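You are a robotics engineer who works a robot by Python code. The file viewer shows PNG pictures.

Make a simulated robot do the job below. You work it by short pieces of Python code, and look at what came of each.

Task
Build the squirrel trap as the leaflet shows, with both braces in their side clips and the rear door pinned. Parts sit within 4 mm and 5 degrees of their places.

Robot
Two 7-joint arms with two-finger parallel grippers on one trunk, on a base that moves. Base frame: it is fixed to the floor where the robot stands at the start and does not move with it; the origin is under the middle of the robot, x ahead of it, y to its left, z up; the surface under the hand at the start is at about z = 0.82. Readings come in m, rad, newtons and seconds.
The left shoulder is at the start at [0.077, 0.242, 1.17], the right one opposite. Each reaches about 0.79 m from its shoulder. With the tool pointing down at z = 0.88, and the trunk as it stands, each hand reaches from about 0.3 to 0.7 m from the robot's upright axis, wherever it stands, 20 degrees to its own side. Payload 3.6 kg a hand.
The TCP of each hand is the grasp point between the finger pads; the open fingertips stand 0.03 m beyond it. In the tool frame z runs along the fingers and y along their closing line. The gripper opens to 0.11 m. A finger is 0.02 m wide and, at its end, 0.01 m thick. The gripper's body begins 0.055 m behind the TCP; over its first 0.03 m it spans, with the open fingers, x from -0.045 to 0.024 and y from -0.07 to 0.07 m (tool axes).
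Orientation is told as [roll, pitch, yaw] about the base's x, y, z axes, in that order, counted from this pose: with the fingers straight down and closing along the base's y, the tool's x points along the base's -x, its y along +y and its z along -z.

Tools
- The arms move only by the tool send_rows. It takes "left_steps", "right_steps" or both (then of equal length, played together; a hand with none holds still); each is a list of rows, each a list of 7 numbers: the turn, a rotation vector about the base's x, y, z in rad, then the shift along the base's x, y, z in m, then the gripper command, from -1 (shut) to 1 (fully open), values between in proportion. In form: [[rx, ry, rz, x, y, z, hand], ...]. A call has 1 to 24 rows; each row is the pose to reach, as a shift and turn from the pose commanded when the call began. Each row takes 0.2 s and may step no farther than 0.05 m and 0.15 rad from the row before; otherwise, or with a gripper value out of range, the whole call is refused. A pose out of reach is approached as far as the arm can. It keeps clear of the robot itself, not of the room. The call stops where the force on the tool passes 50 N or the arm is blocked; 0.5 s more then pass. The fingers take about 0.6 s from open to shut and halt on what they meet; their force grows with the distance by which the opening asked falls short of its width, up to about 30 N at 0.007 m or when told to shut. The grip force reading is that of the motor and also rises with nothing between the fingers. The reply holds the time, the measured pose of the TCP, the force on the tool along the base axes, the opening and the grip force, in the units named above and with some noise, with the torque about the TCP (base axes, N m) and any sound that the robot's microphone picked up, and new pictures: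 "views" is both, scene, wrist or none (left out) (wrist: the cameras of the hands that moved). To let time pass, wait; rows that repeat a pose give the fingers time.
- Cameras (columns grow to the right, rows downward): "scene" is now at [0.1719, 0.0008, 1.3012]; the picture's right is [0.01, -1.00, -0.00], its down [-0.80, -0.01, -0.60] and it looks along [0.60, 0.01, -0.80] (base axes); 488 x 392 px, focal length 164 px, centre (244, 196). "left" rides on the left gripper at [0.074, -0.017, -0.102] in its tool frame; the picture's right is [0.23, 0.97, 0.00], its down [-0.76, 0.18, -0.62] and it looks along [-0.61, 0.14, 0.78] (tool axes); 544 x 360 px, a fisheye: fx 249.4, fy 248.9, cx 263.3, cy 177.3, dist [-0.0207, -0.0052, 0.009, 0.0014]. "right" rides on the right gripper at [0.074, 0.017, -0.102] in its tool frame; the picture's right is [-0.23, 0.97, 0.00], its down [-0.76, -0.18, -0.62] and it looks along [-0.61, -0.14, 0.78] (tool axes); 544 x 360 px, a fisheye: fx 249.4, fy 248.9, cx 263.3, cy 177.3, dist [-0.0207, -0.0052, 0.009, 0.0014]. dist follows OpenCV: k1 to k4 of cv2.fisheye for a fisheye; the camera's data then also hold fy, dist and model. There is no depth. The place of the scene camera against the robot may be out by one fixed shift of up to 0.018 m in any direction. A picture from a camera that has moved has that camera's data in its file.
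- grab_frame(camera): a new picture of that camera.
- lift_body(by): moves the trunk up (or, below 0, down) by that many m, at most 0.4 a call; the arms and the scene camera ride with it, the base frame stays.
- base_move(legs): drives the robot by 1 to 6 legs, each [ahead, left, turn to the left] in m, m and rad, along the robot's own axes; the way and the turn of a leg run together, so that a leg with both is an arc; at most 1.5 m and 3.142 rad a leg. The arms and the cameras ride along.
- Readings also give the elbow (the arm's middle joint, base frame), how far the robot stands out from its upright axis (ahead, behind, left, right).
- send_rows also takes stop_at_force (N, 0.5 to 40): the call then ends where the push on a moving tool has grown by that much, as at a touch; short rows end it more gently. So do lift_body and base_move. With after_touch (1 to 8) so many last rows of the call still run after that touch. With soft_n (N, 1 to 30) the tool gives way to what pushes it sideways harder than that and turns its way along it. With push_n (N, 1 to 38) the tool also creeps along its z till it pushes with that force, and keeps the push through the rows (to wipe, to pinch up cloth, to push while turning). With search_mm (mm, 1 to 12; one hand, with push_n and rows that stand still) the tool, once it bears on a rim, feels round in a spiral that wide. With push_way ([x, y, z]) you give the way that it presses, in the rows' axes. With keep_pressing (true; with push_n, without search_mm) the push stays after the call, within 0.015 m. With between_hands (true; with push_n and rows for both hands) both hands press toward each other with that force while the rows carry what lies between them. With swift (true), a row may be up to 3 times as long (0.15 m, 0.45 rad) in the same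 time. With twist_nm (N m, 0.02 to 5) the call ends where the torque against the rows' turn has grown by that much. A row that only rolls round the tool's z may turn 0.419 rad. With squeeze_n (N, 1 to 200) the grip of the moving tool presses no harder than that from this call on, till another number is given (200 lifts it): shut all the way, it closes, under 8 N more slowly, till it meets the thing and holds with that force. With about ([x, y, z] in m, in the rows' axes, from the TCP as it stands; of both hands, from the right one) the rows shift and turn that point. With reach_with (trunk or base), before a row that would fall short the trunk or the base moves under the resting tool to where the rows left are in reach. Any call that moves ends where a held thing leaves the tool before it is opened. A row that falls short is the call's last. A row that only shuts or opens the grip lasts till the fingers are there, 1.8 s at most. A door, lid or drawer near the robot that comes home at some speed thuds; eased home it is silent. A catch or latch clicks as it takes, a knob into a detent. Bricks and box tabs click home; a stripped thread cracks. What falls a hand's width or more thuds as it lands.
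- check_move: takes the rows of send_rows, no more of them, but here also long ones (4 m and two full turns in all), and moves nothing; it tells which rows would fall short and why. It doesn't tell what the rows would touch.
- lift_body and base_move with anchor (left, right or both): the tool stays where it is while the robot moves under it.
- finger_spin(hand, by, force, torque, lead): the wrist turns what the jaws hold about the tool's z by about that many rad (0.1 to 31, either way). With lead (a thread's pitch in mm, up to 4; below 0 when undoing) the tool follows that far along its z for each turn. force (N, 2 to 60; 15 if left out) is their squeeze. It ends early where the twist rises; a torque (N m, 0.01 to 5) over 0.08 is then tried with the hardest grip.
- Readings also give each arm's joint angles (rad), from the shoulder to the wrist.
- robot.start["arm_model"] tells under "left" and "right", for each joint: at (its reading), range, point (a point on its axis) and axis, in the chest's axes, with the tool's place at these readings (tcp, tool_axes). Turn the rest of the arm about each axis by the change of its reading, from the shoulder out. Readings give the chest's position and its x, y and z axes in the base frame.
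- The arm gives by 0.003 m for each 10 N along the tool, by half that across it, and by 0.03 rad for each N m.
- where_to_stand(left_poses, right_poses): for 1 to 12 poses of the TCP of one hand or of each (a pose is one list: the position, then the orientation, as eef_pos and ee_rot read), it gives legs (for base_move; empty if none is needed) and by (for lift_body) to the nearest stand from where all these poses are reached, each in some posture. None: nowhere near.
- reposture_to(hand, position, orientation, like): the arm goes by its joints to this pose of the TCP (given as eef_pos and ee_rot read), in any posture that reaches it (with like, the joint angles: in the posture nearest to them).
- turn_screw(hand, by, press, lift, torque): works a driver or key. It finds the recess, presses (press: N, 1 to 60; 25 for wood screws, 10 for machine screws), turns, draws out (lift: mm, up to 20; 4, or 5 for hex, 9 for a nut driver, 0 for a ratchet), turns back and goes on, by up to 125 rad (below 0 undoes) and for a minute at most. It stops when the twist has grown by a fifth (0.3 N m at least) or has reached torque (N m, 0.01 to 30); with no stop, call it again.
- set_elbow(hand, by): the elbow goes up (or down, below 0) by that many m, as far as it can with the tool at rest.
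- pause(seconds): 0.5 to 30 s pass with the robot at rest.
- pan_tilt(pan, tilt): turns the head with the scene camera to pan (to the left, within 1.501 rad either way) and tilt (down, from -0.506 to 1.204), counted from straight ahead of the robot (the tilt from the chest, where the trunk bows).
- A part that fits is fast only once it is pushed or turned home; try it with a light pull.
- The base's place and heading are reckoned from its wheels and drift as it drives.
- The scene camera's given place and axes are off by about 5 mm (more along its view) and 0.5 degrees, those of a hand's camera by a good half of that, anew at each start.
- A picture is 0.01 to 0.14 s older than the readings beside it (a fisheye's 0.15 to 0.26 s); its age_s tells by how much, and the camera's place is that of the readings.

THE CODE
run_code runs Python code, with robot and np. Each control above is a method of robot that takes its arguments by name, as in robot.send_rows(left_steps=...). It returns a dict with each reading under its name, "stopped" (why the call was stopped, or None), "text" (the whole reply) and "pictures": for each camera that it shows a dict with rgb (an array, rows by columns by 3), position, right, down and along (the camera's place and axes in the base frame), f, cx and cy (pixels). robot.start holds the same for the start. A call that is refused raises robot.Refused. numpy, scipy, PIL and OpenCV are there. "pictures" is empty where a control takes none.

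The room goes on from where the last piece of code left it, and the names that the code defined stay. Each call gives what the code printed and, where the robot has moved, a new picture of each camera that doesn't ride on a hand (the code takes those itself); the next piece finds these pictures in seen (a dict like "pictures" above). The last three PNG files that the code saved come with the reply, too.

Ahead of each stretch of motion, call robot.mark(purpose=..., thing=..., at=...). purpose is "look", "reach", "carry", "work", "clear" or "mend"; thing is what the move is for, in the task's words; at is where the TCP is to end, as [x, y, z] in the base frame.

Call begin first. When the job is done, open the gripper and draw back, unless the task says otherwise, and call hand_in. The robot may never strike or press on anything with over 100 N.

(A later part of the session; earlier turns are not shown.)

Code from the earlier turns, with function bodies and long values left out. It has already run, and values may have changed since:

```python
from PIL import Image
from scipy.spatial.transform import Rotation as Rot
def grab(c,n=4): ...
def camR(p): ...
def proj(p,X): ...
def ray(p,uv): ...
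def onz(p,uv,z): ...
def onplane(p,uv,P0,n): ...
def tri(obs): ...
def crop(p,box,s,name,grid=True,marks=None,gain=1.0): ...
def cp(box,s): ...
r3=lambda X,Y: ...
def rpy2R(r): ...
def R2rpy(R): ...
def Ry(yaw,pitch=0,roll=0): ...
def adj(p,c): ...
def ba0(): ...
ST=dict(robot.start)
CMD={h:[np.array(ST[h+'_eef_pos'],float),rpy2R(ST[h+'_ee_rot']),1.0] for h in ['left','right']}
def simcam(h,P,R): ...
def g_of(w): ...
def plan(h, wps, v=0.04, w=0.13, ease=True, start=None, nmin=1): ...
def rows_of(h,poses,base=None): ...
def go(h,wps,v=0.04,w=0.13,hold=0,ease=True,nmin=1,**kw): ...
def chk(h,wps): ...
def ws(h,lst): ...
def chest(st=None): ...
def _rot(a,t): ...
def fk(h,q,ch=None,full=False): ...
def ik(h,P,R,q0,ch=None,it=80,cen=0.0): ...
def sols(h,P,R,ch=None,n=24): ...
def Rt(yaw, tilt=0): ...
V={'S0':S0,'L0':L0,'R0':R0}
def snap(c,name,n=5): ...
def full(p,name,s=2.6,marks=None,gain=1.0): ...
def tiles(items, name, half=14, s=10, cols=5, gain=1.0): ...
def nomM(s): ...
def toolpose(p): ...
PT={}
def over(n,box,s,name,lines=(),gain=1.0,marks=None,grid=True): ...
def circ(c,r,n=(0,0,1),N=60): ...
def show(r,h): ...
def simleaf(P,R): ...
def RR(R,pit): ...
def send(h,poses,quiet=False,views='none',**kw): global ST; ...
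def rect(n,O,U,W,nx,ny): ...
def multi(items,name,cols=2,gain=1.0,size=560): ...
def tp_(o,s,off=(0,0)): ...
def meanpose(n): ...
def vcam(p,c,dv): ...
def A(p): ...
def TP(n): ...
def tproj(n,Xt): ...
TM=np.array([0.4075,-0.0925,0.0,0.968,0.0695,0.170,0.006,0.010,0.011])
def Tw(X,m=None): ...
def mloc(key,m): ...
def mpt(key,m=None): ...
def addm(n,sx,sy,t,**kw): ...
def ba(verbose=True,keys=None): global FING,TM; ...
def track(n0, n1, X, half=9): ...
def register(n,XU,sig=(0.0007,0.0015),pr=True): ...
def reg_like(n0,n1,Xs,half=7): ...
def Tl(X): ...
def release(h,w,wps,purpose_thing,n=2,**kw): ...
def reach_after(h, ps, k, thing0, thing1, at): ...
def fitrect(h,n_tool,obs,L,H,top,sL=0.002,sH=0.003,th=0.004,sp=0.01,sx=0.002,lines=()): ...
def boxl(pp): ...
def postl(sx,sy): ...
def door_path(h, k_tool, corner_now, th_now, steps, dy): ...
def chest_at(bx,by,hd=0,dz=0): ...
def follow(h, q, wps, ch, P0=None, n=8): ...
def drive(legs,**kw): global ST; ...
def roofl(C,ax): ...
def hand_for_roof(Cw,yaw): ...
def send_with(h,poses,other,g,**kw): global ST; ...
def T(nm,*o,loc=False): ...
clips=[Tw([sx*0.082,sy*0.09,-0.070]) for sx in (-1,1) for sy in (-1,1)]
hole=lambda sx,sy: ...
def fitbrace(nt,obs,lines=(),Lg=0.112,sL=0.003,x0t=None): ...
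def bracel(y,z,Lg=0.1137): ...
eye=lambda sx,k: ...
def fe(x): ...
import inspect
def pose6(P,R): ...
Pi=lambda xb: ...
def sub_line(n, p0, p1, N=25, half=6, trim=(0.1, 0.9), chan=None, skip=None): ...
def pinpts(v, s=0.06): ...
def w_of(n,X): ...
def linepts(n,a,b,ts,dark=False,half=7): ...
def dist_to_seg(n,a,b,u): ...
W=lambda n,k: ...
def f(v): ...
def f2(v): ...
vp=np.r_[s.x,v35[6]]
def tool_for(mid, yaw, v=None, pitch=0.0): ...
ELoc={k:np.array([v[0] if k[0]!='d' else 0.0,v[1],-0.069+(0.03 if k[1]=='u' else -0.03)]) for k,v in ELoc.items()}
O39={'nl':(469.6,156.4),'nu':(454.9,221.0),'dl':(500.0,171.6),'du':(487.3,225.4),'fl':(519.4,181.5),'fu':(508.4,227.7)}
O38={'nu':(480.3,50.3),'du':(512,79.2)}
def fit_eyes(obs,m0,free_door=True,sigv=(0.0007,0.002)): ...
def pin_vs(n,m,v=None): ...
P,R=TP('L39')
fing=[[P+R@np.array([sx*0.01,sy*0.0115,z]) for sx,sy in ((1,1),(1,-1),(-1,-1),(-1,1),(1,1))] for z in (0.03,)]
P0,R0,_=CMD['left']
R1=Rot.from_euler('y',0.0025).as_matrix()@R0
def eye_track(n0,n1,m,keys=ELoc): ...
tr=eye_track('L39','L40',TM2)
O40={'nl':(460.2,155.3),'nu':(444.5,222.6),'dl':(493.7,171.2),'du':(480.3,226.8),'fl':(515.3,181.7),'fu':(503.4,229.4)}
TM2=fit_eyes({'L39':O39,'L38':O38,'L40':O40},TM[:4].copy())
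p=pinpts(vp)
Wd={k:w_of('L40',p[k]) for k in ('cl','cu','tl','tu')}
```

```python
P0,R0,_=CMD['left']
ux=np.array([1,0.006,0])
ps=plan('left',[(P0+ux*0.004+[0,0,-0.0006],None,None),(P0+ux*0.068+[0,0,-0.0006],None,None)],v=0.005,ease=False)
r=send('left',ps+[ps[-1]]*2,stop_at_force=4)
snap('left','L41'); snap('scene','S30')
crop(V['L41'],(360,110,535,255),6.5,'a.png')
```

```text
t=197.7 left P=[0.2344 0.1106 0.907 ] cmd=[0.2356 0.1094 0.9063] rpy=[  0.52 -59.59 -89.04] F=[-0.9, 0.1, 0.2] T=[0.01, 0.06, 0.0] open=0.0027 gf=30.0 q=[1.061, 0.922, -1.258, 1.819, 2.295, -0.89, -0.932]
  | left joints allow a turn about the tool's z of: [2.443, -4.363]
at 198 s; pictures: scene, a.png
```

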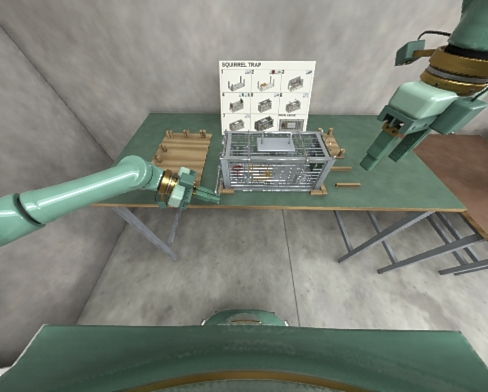

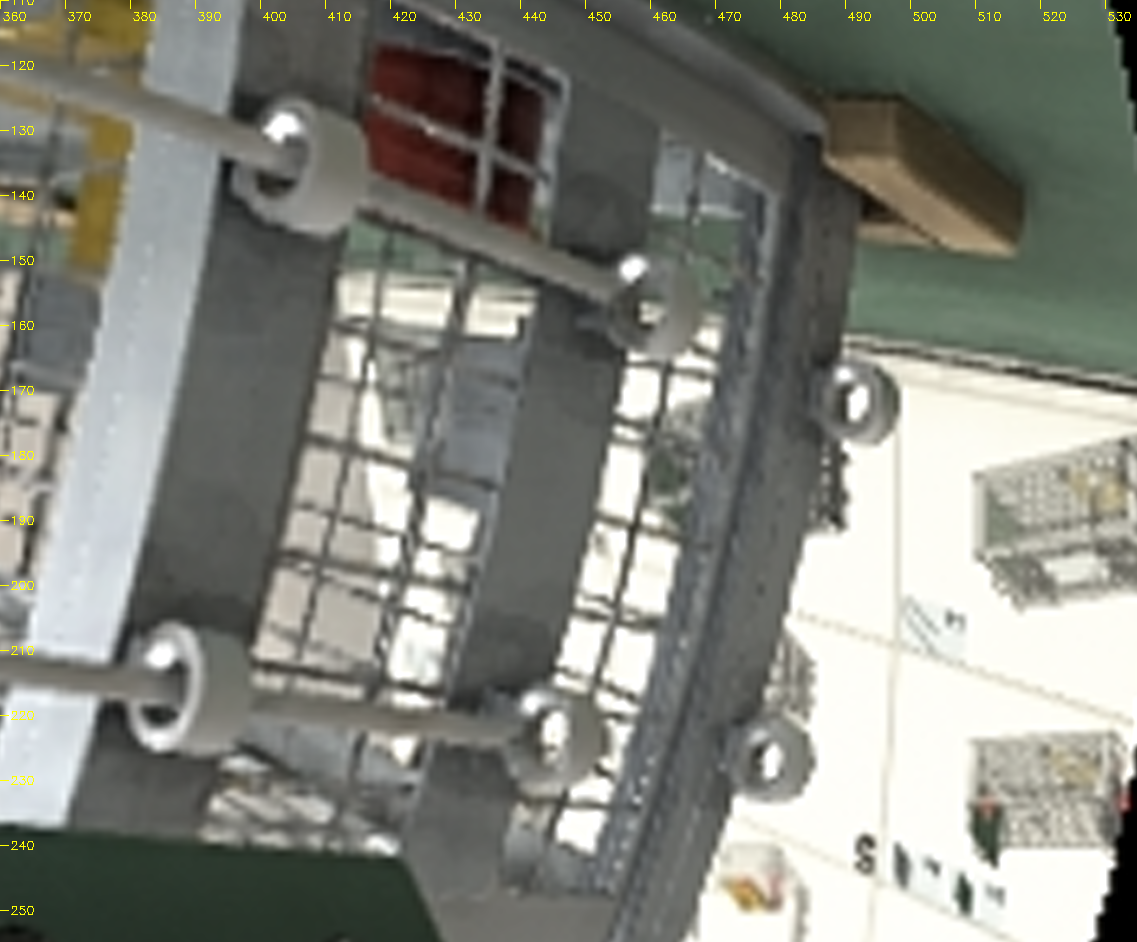

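```python
O41={'nl':(407.3,135.6),'nu':(389.2,216.0),'dl':(460.2,157.2),'du':(445.1,223.7),'fl':(492.1,171.9),'fu':(478.7,226.8)}
tiles([('L41',u,k) for k,u in O41.items()]+[('L41',(453.5,153.8),'tl'),('L41',(437.6,222.9),'tu')],'a.png',half=13,s=11,cols=4)
TM2=fit_eyes({'L39':O39,'L38':O38,'L40':O40,'L41':O41},TM[:4].copy()); pin_vs('L40',TM2); pin_vs('L41',TM2)
p=pinpts(vp); Wd={k:w_of('L41',p[k]) for k in ('cl','cu','tl','tu')}
for a_,b_ in (('cu','tu'),('cl','tl')):
    ts=[0.1,0.2,0.35,0.45,0.55]
    L=linepts('S30',Wd[a_],Wd[b_],ts,half=2.2)
    print(a_,[(t,round(float(dist_to_seg('S30',Wd[a_],Wd[b_],u)),2)) for t,(u,w) in zip(ts,L)])
over('L41',(260,80,510,250),5,'b.png',lines=[[Wd['cl']+(Wd['tl']-Wd['cl'])*t for t in np.linspace(0,1,20)],[Wd['cu']+(Wd['tu']-Wd['cu'])*t for t in np.linspace(0,1,20)]])
```

```text
trap [ 0.4081 -0.0949  0.0062  0.9638] sd [0.0008 0.0005 0.0022 0.0004] door [0.4 0.6 0.2] views [ 0.  -0.2 -0.2  0.4 -0.5 -0.2  0.3  0.3  0.3 -0.1 -1.2  0.7  0.3 -0.   0.7 -1.  -1.5 -0.3 -0.6 -0.1  0.1  0.2 -1.4 -0.2] res [-0.1  0.2  0.3 -0.3 -0.1 -0.5 -0.2 -0.2  0.4  0.7 -0.4  0.1  0.1 -0.2 -0.2  0.2 -0.2 -0.1  0.2 -0.2  0.   0.5  0.4  0.4  0.5 -0.  -0.6  0.4 -0.2  0.3  0.4
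 -0.3  0.3 -0.2  0.1  0.7 -0.6  0.3 -0.2 -0.4  0.4 -0.   1.  -0.5 -0.8 -0.2 -0.3 -0.4  0.1  0.2  0.6  0.1 -0.9 -0.7  0.2  0.1  0.2  0.9 -0.9 -0.1  0.2  0.1
 -0.7 -0.1  0.4  0.8  0.4  0.1 -2. ]
L40 {'cl': array([-170.1,    1.2,    0.6]), 'cu': array([-170.2,    1. ,    0.6]), 'tl': array([-10.6,   0.4,   1. ]), 'tu': array([-10.8,   0.2,   1. ])}
L41 {'cl': array([-102.4,    1.9,   -0.1]), 'cu': array([-102.5,    1.7,   -0.1]), 'tl': array([57. ,  2.3,  0.1]), 'tu': array([57. ,  2.1,  0.1])}
cu [(0.1, 0.53), (0.2, 0.67), (0.35, 0.61), (0.45, 0.65), (0.55, 0.45)]
cl [(0.1, 0.1), (0.2, 0.27), (0.35, 0.18), (0.45, 0.49), (0.55, 0.43)]
at 198 s; pictures: a.png, b.png
```

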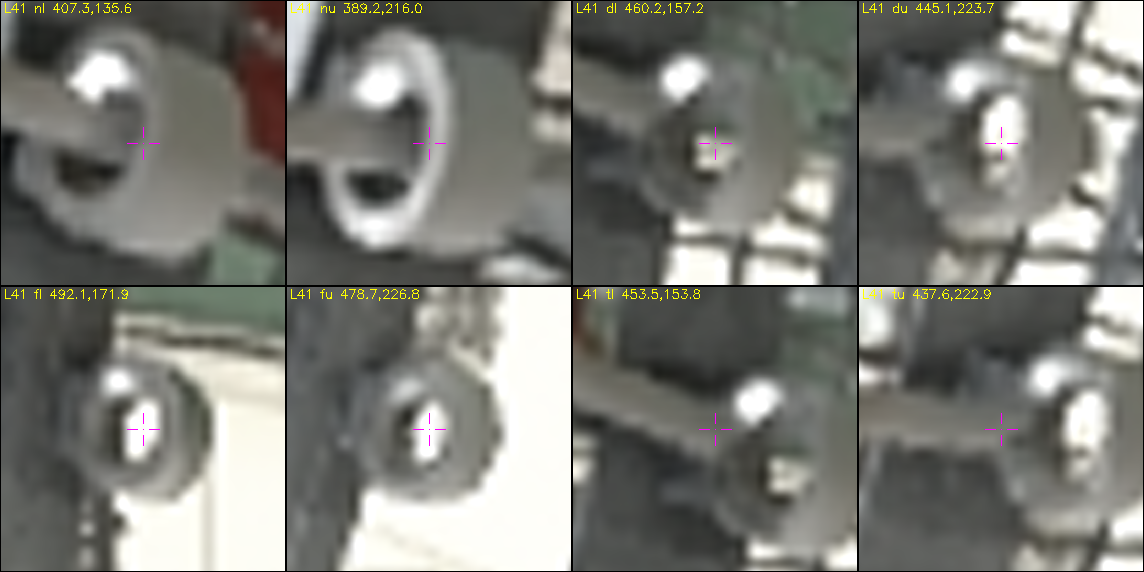

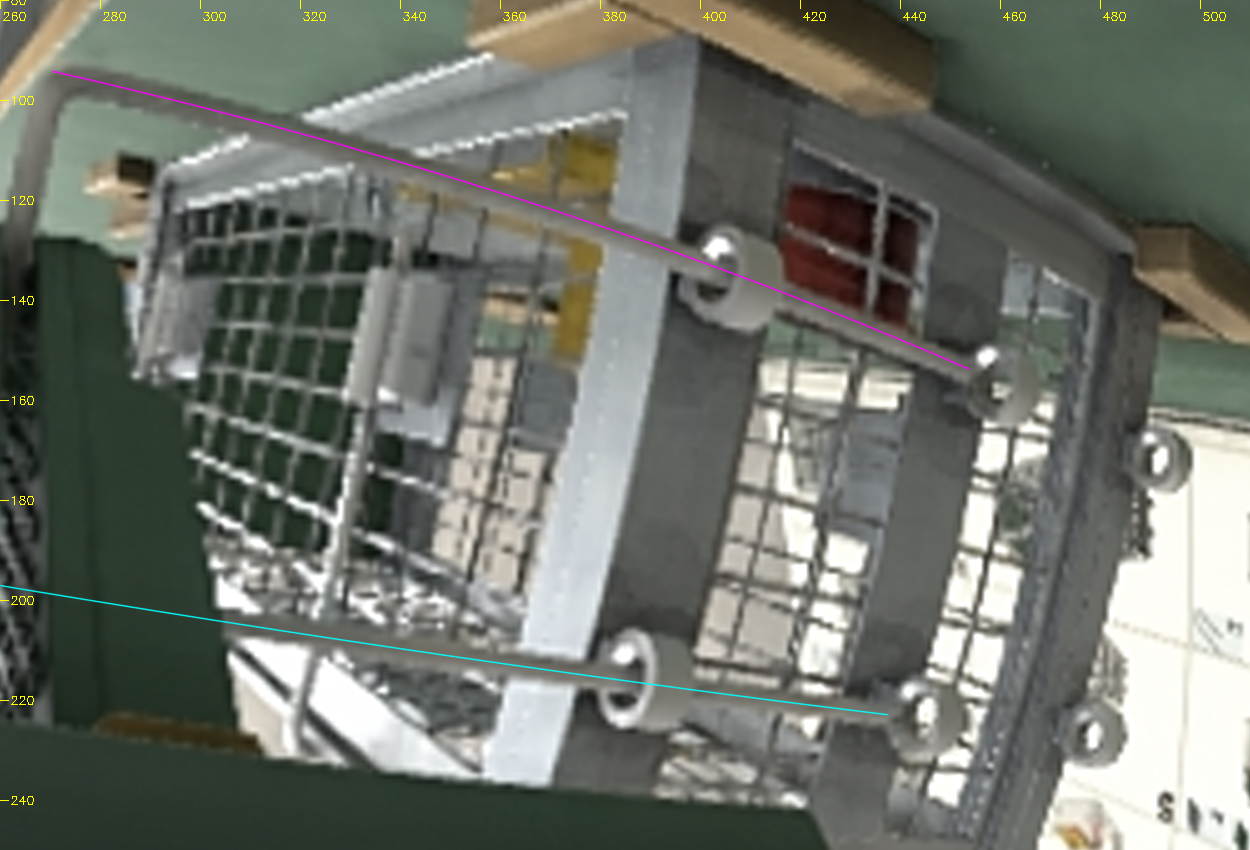

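```python
P0,R0,_=CMD['left']
ps=plan('left',[(P0+[0.004,-0.0008,0],None,None),(P0+[0.080,-0.0008,0.0001],None,None)],v=0.005,ease=False)
r=send('left',ps+[ps[-1]]*2,stop_at_force=5)
snap('left','L42'); snap('scene','S31')
crop(V['L42'],(230,60,500,255),5,'a.png')
```

```text
t=201.8 left P=[0.3138 0.1085 0.9052] cmd=[0.3156 0.1086 0.9064] rpy=[  0.34 -59.59 -89.04] F=[0.2, 1.2, -0.9] T=[-0.01, 0.01, -0.01] open=0.0027 gf=30.3 q=[1.147, 0.724, -1.227, 1.44, 2.445, -1.094, -1.005]
  | left joints allow a turn about the tool's z of: [2.269, -4.363]
at 202 s; pictures: scene, a.png
```

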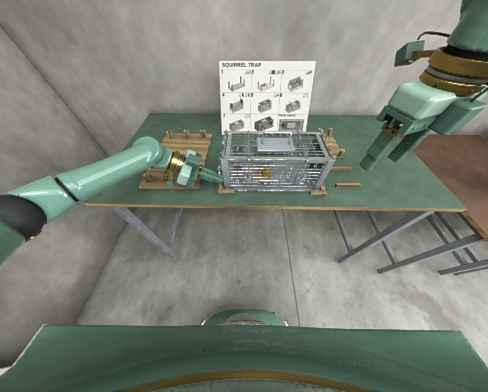

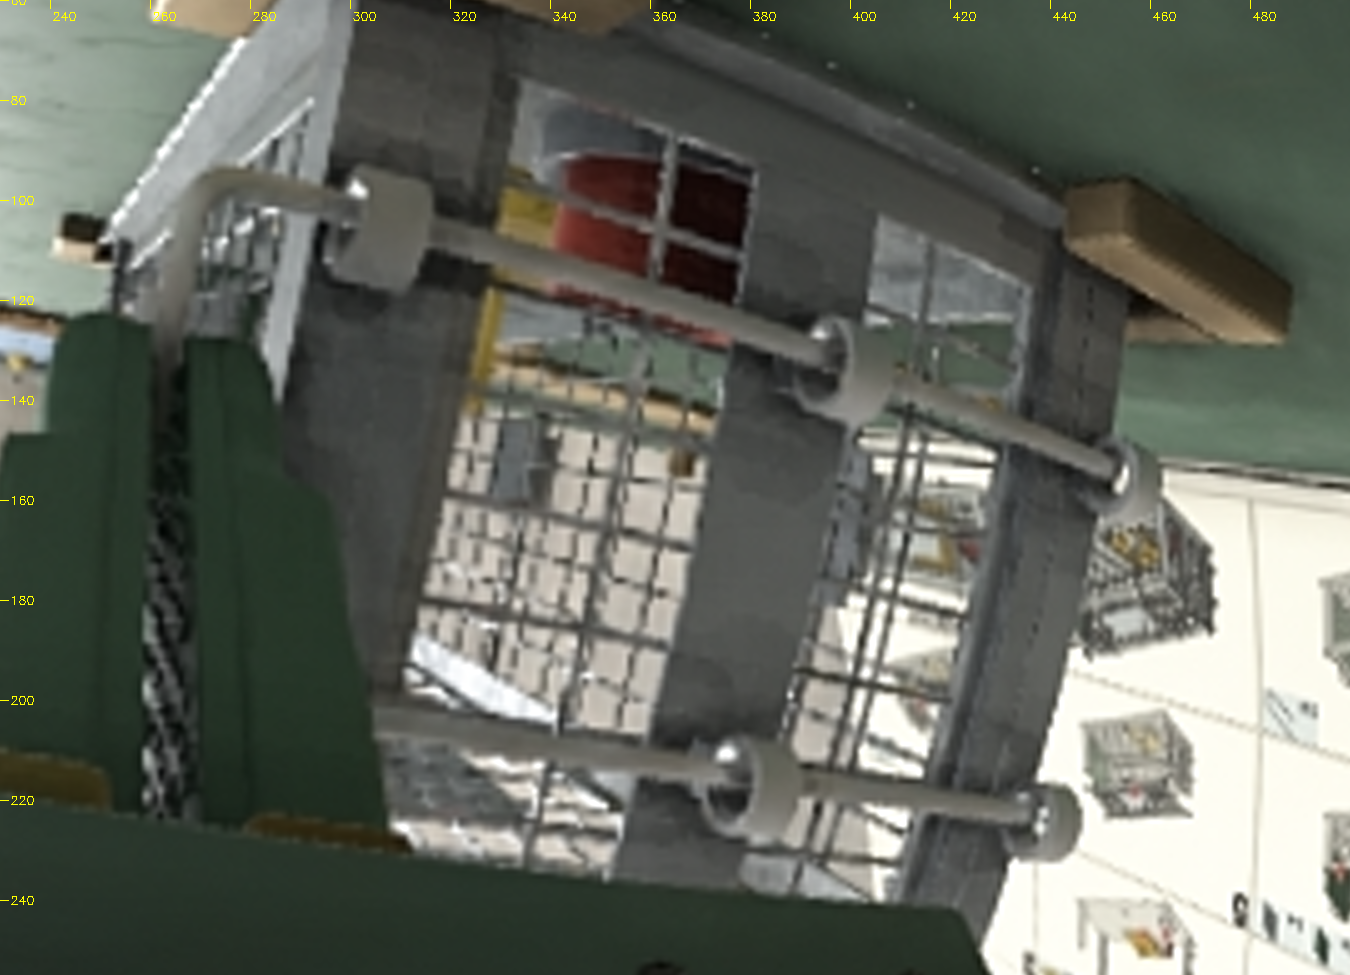

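```python
O42={'nl':(307.0,106.0),'dl':(400.2,133.8),'du':(381.8,217.3),'fl':(456.3,155.6),'fu':(440.0,224.3)}
tiles([('L42',u,k) for k,u in O42.items()],'a.png',half=16,s=9,cols=5)
TM2=fit_eyes({'L39':O39,'L38':O38,'L40':O40,'L41':O41,'L42':O42},TM[:4].copy()); pin_vs('L42',TM2)
P,R=TP('L42')
def Tl2(X):
    c,s_=np.cos(TM2[2]),np.sin(TM2[2]); d=np.asarray(X)-TM2[[0,1,3]]; return np.array([c*d[0]+s_*d[1],-s_*d[0]+c*d[1],d[2]])
for x in (0.01,-0.01):
    print(((Tl2(P+R@[x,0.0115,0.03])-(ELoc['nl']+ELoc['nu'])/2)*1000).round(1))
post=[[Tw([-0.0762,0.1762,z],TM2) for z in np.linspace(-0.13,-0.02,12)],[Tw([-0.058,0.1762,z],TM2) for z in np.linspace(-0.13,-0.02,12)]]
over('L42',(230,60,400,240),6,'b.png',lines=post,marks=[P+R@[0.01,0.0115,0.03],P+R@[0.01,-0.0115,0.03]])
```

```text
trap [ 0.4087 -0.0948  0.0083  0.9638] sd [0.0007 0.0004 0.002  0.0004] door [0.6 0.4 0.1] views [ 0.1 -0.1 -0.2  0.5 -0.3  0.3  0.3  0.3  0.3 -0.  -1.3  1.   0.3  0.   0.6 -0.9 -1.4  0.3 -0.6  0.   0.   0.3 -1.2  0.5 -0.1 -0.2  0.2 -0.  -4.5 -2.1] res [-0.2  0.4  0.1 -0.4 -0.1 -0.6 -0.2 -0.5  0.6  0.9 -0.2  0.2  0.1 -0.2 -0.3  0.2 -0.2  0.2  0.1 -0.2  0.2  0.4  0.5  0.5  0.5 -0.  -0.6  0.5 -0.3  0.5  0.3
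 -0.3  0.3 -0.4  0.2  0.3 -0.4  0.5 -0.  -0.2  0.4  0.1  0.9 -0.5 -0.7  0.1 -0.4 -0.1 -0.1  0.1  0.7 -0.  -0.8 -1.2  0.4  0.3  0.3  1.1 -0.8  0.   0.   0.2
 -0.6  0.2  0.9 -1.6  0.2  0.4 -0.6  0.8 -1.1  0.5 -0.4  0.2 -0.2 -0.3  0.3 -0.  -2.3 -1.   0.6  0.6  0.1  0.5 -2.1]
L42 {'cl': array([-22.7,   0.1,  -1.5]), 'cu': array([-22.9,  -0.1,  -1.5]), 'tl': array([136.7,  -0.4,  -0.9]), 'tu': array([136.5,  -0.6,  -0.9])}
[-11.3  -2.  -12.5]
[-11.2 -12.1   4.7]
at 202 s; pictures: a.png, b.png
```

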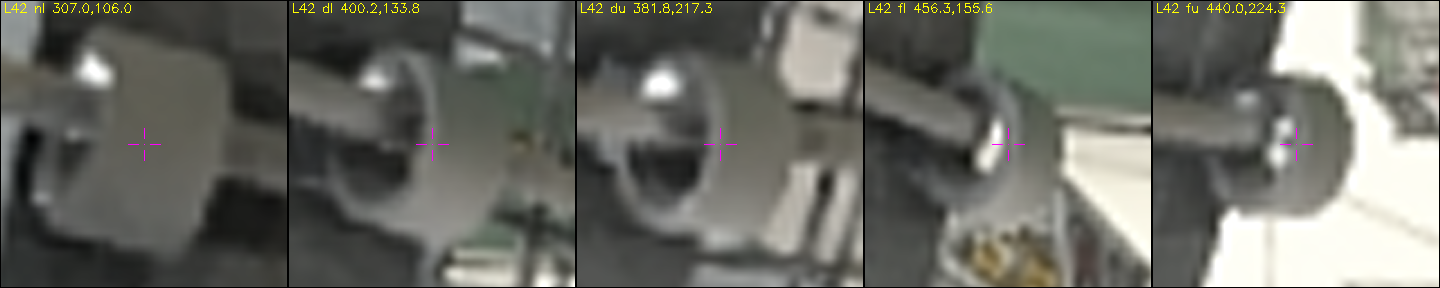

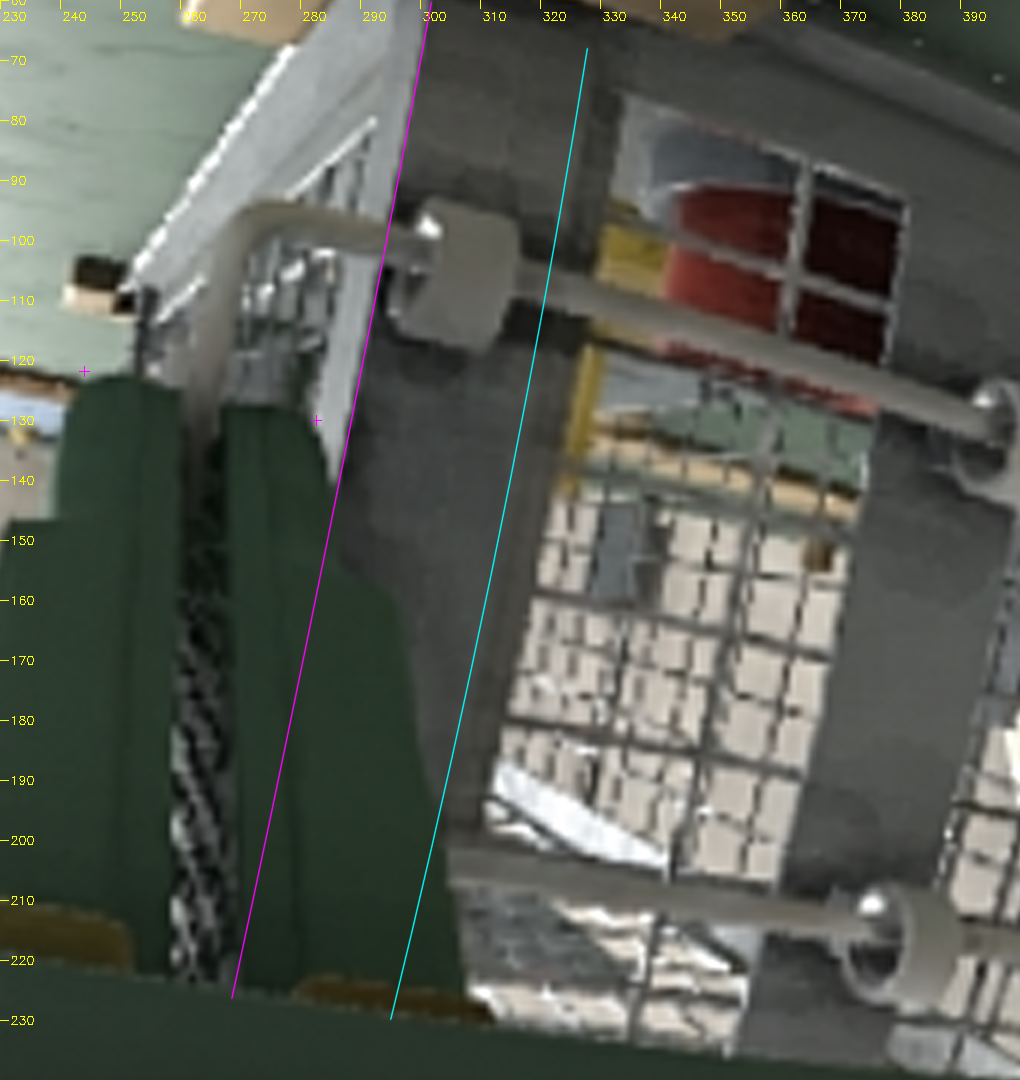

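```python
P0,R0,_=CMD['left']; g=g_of(0.0085)
r=send('left',[(P0+[-0.0005,0,0],R0,g)]*2+[(P0+[-0.0005,0.003,0],R0,g),(P0+[0,0.0058,0],R0,g)])
P1=CMD['left'][0].copy()
ps=plan('left',[(P1+[0.014,0,0],None,None)],v=0.0047,ease=False)+[(P1+[0.014+0.002*i,0,0],R0,g) for i in range(1,7)]
r=send('left',ps,stop_at_force=5)
snap('left','L43'); snap('scene','S32')
crop(V['L43'],(220,60,490,255),5,'a.png')
```

```text
t=203.1 left P=[0.3153 0.1161 0.9059] cmd=[0.3156 0.1144 0.9064] rpy=[  0.23 -59.59 -88.92] F=[1.0, 0.5, -1.0] T=[0.01, 0.0, -0.01] open=0.009 gf=0.0 q=[1.143, 0.733, -1.22, 1.433, 2.457, -1.112, -1.012]
  | left joints allow a turn about the tool's z of: [2.269, -4.363]
t=205.3 left P=[0.3337 0.1143 0.9058] cmd=[0.3337 0.1144 0.9064] rpy=[  0.   -59.76 -89.09] F=[-3.1, 0.1, 1.2] T=[0.01, 0.04, -0.08] open=0.0096 gf=1.2 q=[1.166, 0.672, -1.206, 1.318, 2.491, -1.18, -1.028]
  | left joints allow a turn about the tool's z of: [2.269, -4.189] | stopped in row 8 (left hand): the force on the tool changed by as much as was asked; the commanded pose now lies on the row's line, as far along as the tool got
at 205 s; pictures: scene, a.png
```

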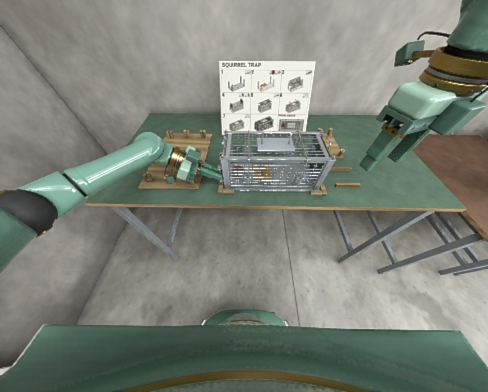

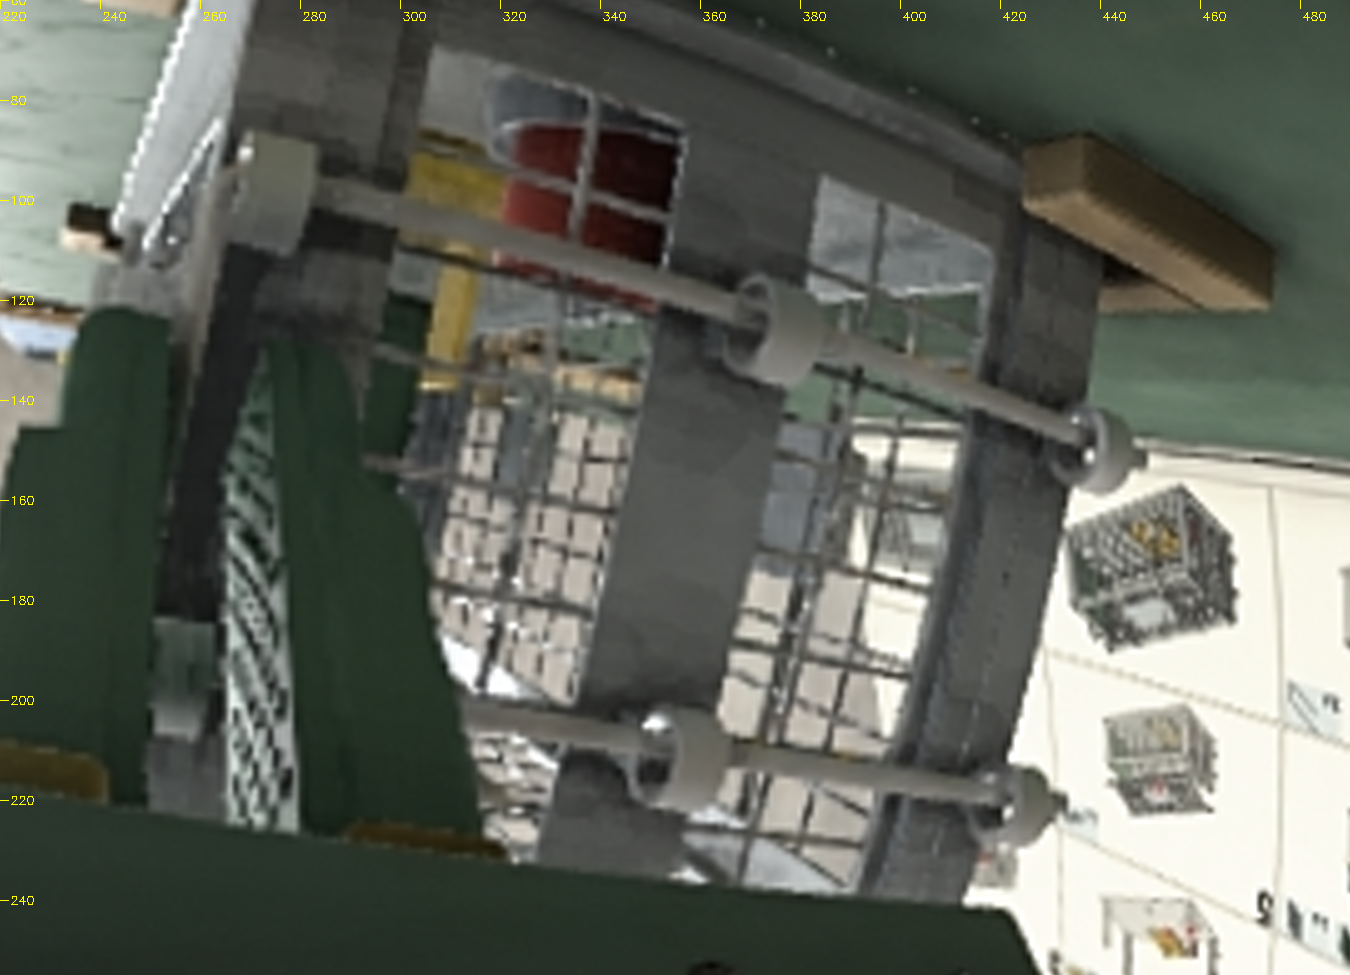

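```python
P0,R0,_=CMD['left']
Pe=np.array([0.29,0.215,1.01])
robot.mark(purpose='clear',thing='pin',at=[float(x) for x in Pe])
ps=[(P0+[-0.0022,0.0005,0],R0,g),(P0+[-0.0028,0.008,0.003],R0,g)]
ps+=plan('left',[(P0+[-0.003,0.03,0.015],R0,g),(P0+[-0.012,0.06,0.04],R0,g_of(0.03)),(Pe,Rt(-90,-45),g_of(0.08))],v=0.03,start=list(ps[-1]))
r=send('left',ps+[ps[-1]])
snap('left','L44'); snap('scene','S33')
full('L44','a.png'); crop(V['S33'],(200,105,360,210),8,'b.png')
```

```text
t=207.6 left P=[0.2902 0.2167 1.0108] cmd=[0.29  0.215 1.01 ] rpy=[ -0.29 -44.4  -89.78] F=[-0.1, -0.2, -0.9] T=[-0.01, -0.01, 0.01] open=0.08 gf=0.0 q=[1.424, 1.002, -1.25, 1.634, 2.503, -1.459, -0.653]
  | left joints allow a turn about the tool's z of: [3.316, -4.014]
at 208 s; pictures: scene, a.png, b.png
```

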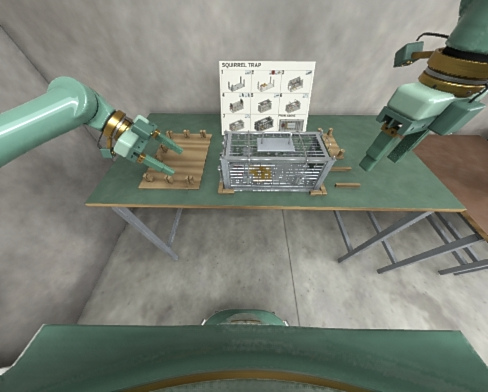

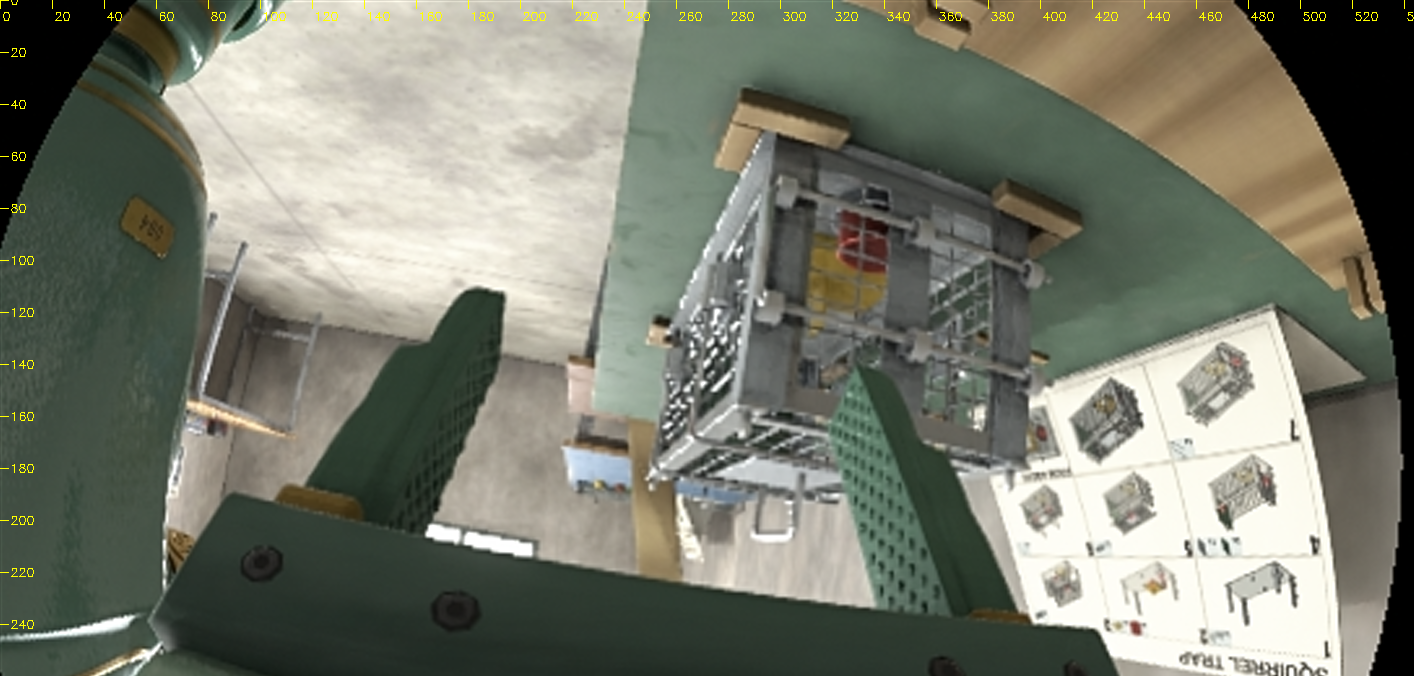

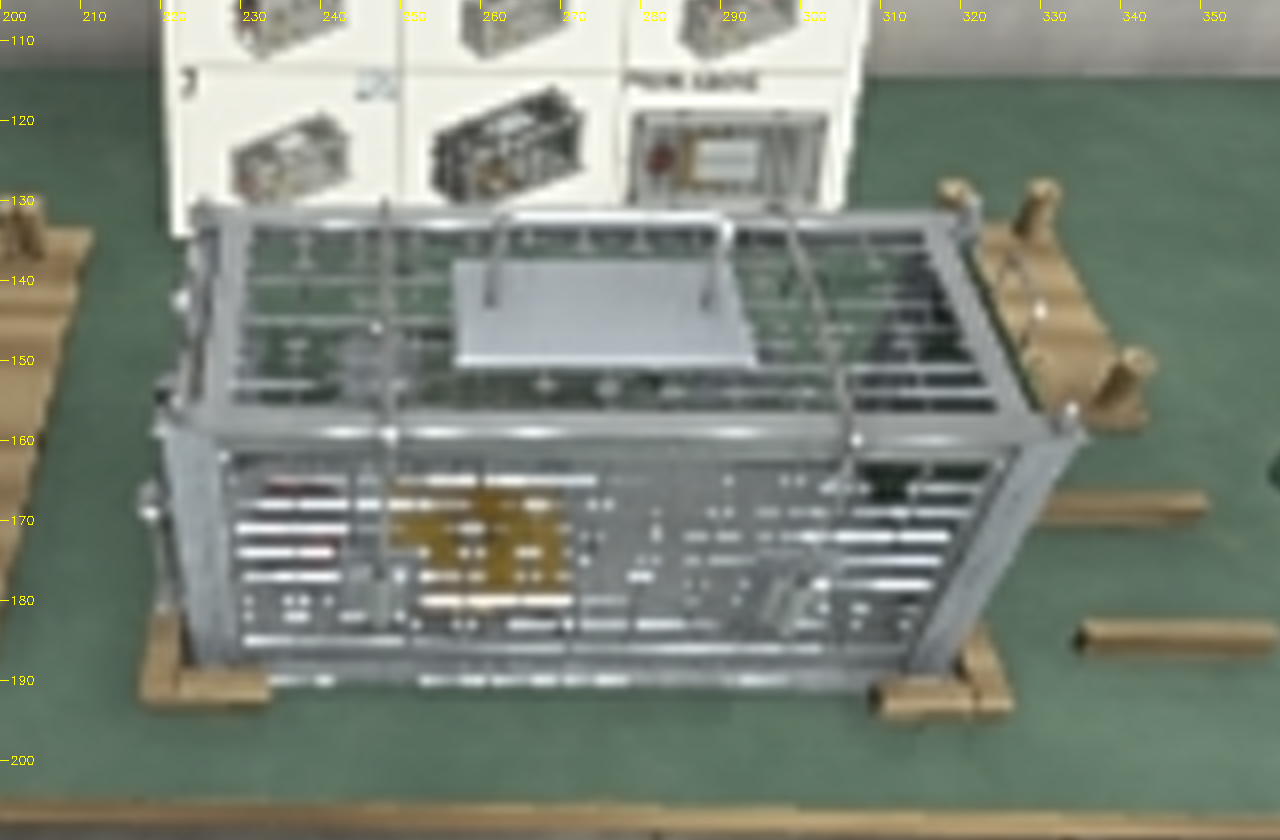

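```python
im=crop(V['L44'],(245,30,420,205),6.5,None); Image.fromarray(im[::-1,::-1]).save('a.png')
im=crop(V['L38'],(330,10,530,150),6.5,None); Image.fromarray(im[::-1,::-1]).save('b.png')
im=crop(V['L39'],(310,115,460,270),7,None); Image.fromarray(im[::-1,::-1]).save('c.png')
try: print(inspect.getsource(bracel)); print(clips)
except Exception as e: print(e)
```

```text
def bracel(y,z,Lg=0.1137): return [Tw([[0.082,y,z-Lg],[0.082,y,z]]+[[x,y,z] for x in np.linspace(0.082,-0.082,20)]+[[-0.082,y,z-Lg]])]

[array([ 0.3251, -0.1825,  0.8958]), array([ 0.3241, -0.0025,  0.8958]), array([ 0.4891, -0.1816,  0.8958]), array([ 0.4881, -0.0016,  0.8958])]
at 208 s; pictures: a.png, b.png, c.png
```

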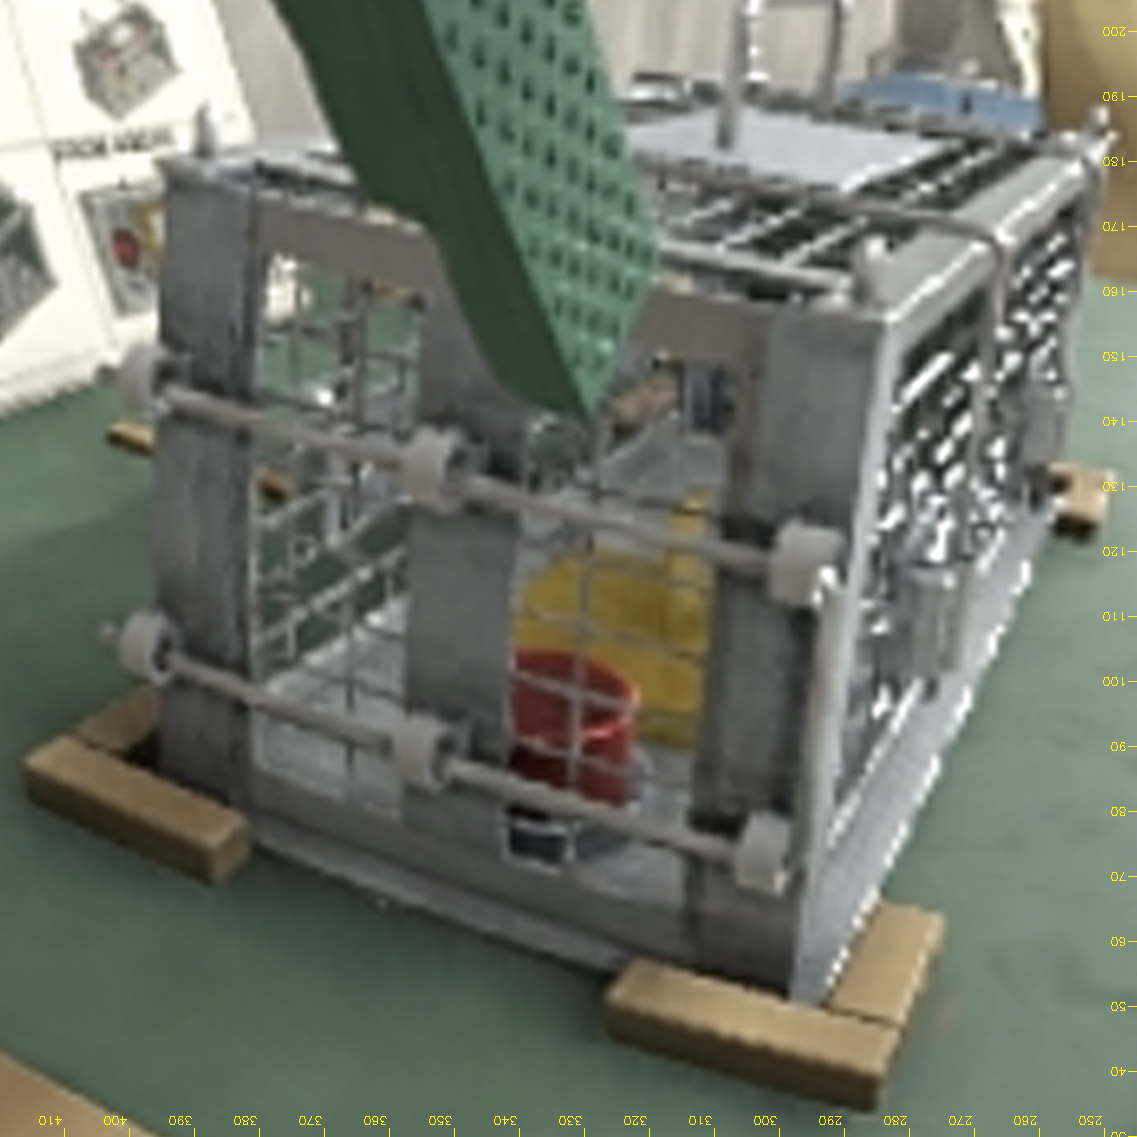

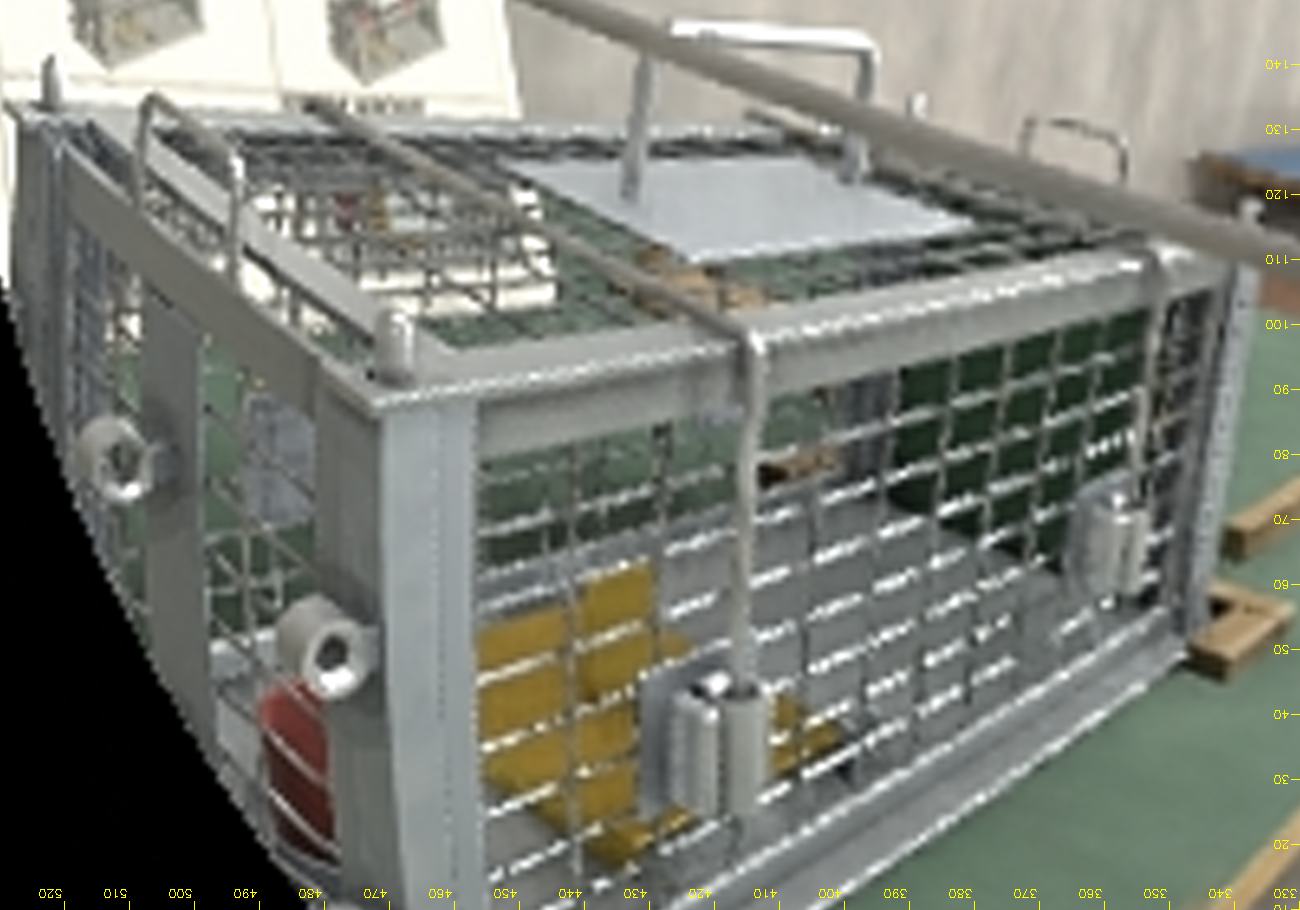

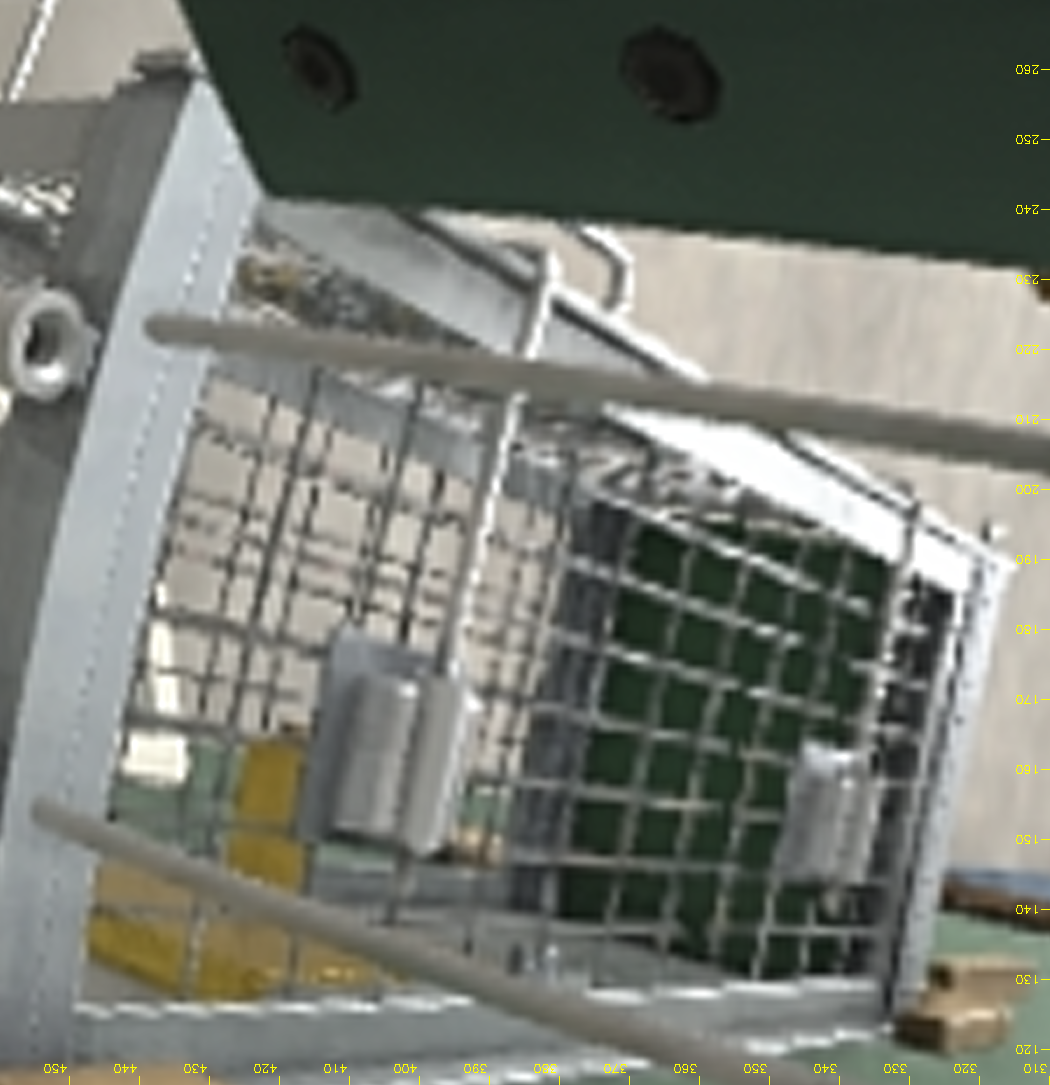

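```python
best=[]
# leaflet plane from known points
print({k:np.round(v,3) for k,v in PT.items() if any(s in k.lower() for s in ('leaf','lf','card'))})
im=crop(V['L31'],(385,130,445,200),10,None,grid=False); a=Image.fromarray(im).rotate(-125,resample=Image.BICUBIC,expand=True)
im=crop(V['L44'],(450,120,500,170),14,None,grid=False); b=Image.fromarray(im).rotate(170,resample=Image.BICUBIC,expand=True)
W_=a.width+b.width; o=Image.new('RGB',(W_,max(a.height,b.height))); o.paste(a,(0,0)); o.paste(b,(a.width,0)); o.save('a.png')
print(ST['left_opening'],ST['right_opening'],ST['left_force'],ST['right_force'])
```

```text
{'leafBL': array([0.684, 0.132, 0.825]), 'leafBR': array([ 0.689, -0.288,  0.824]), 'leafTR': array([ 0.837, -0.287,  1.085]), 'leafTL': array([0.832, 0.132, 1.087])}
0.08 0.0598 [-0.1, -0.2, -0.9] [0.7, 0.0, 0.1]
at 208 s; pictures: a.png
```

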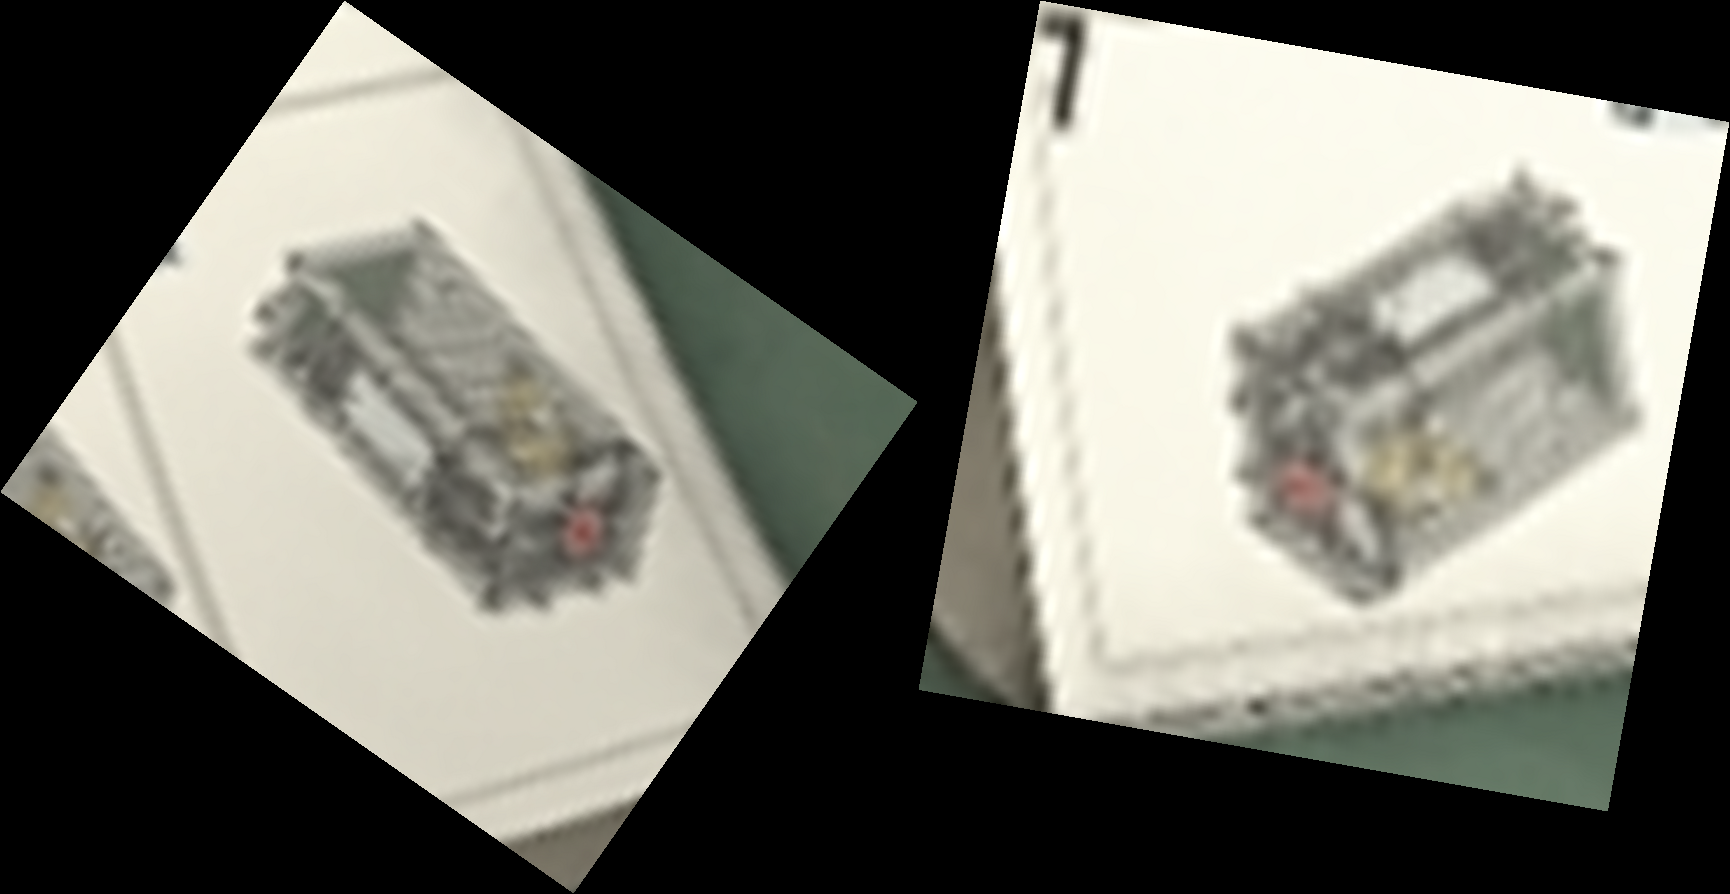

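Request:
hand_in()

```text
Handed in.
```

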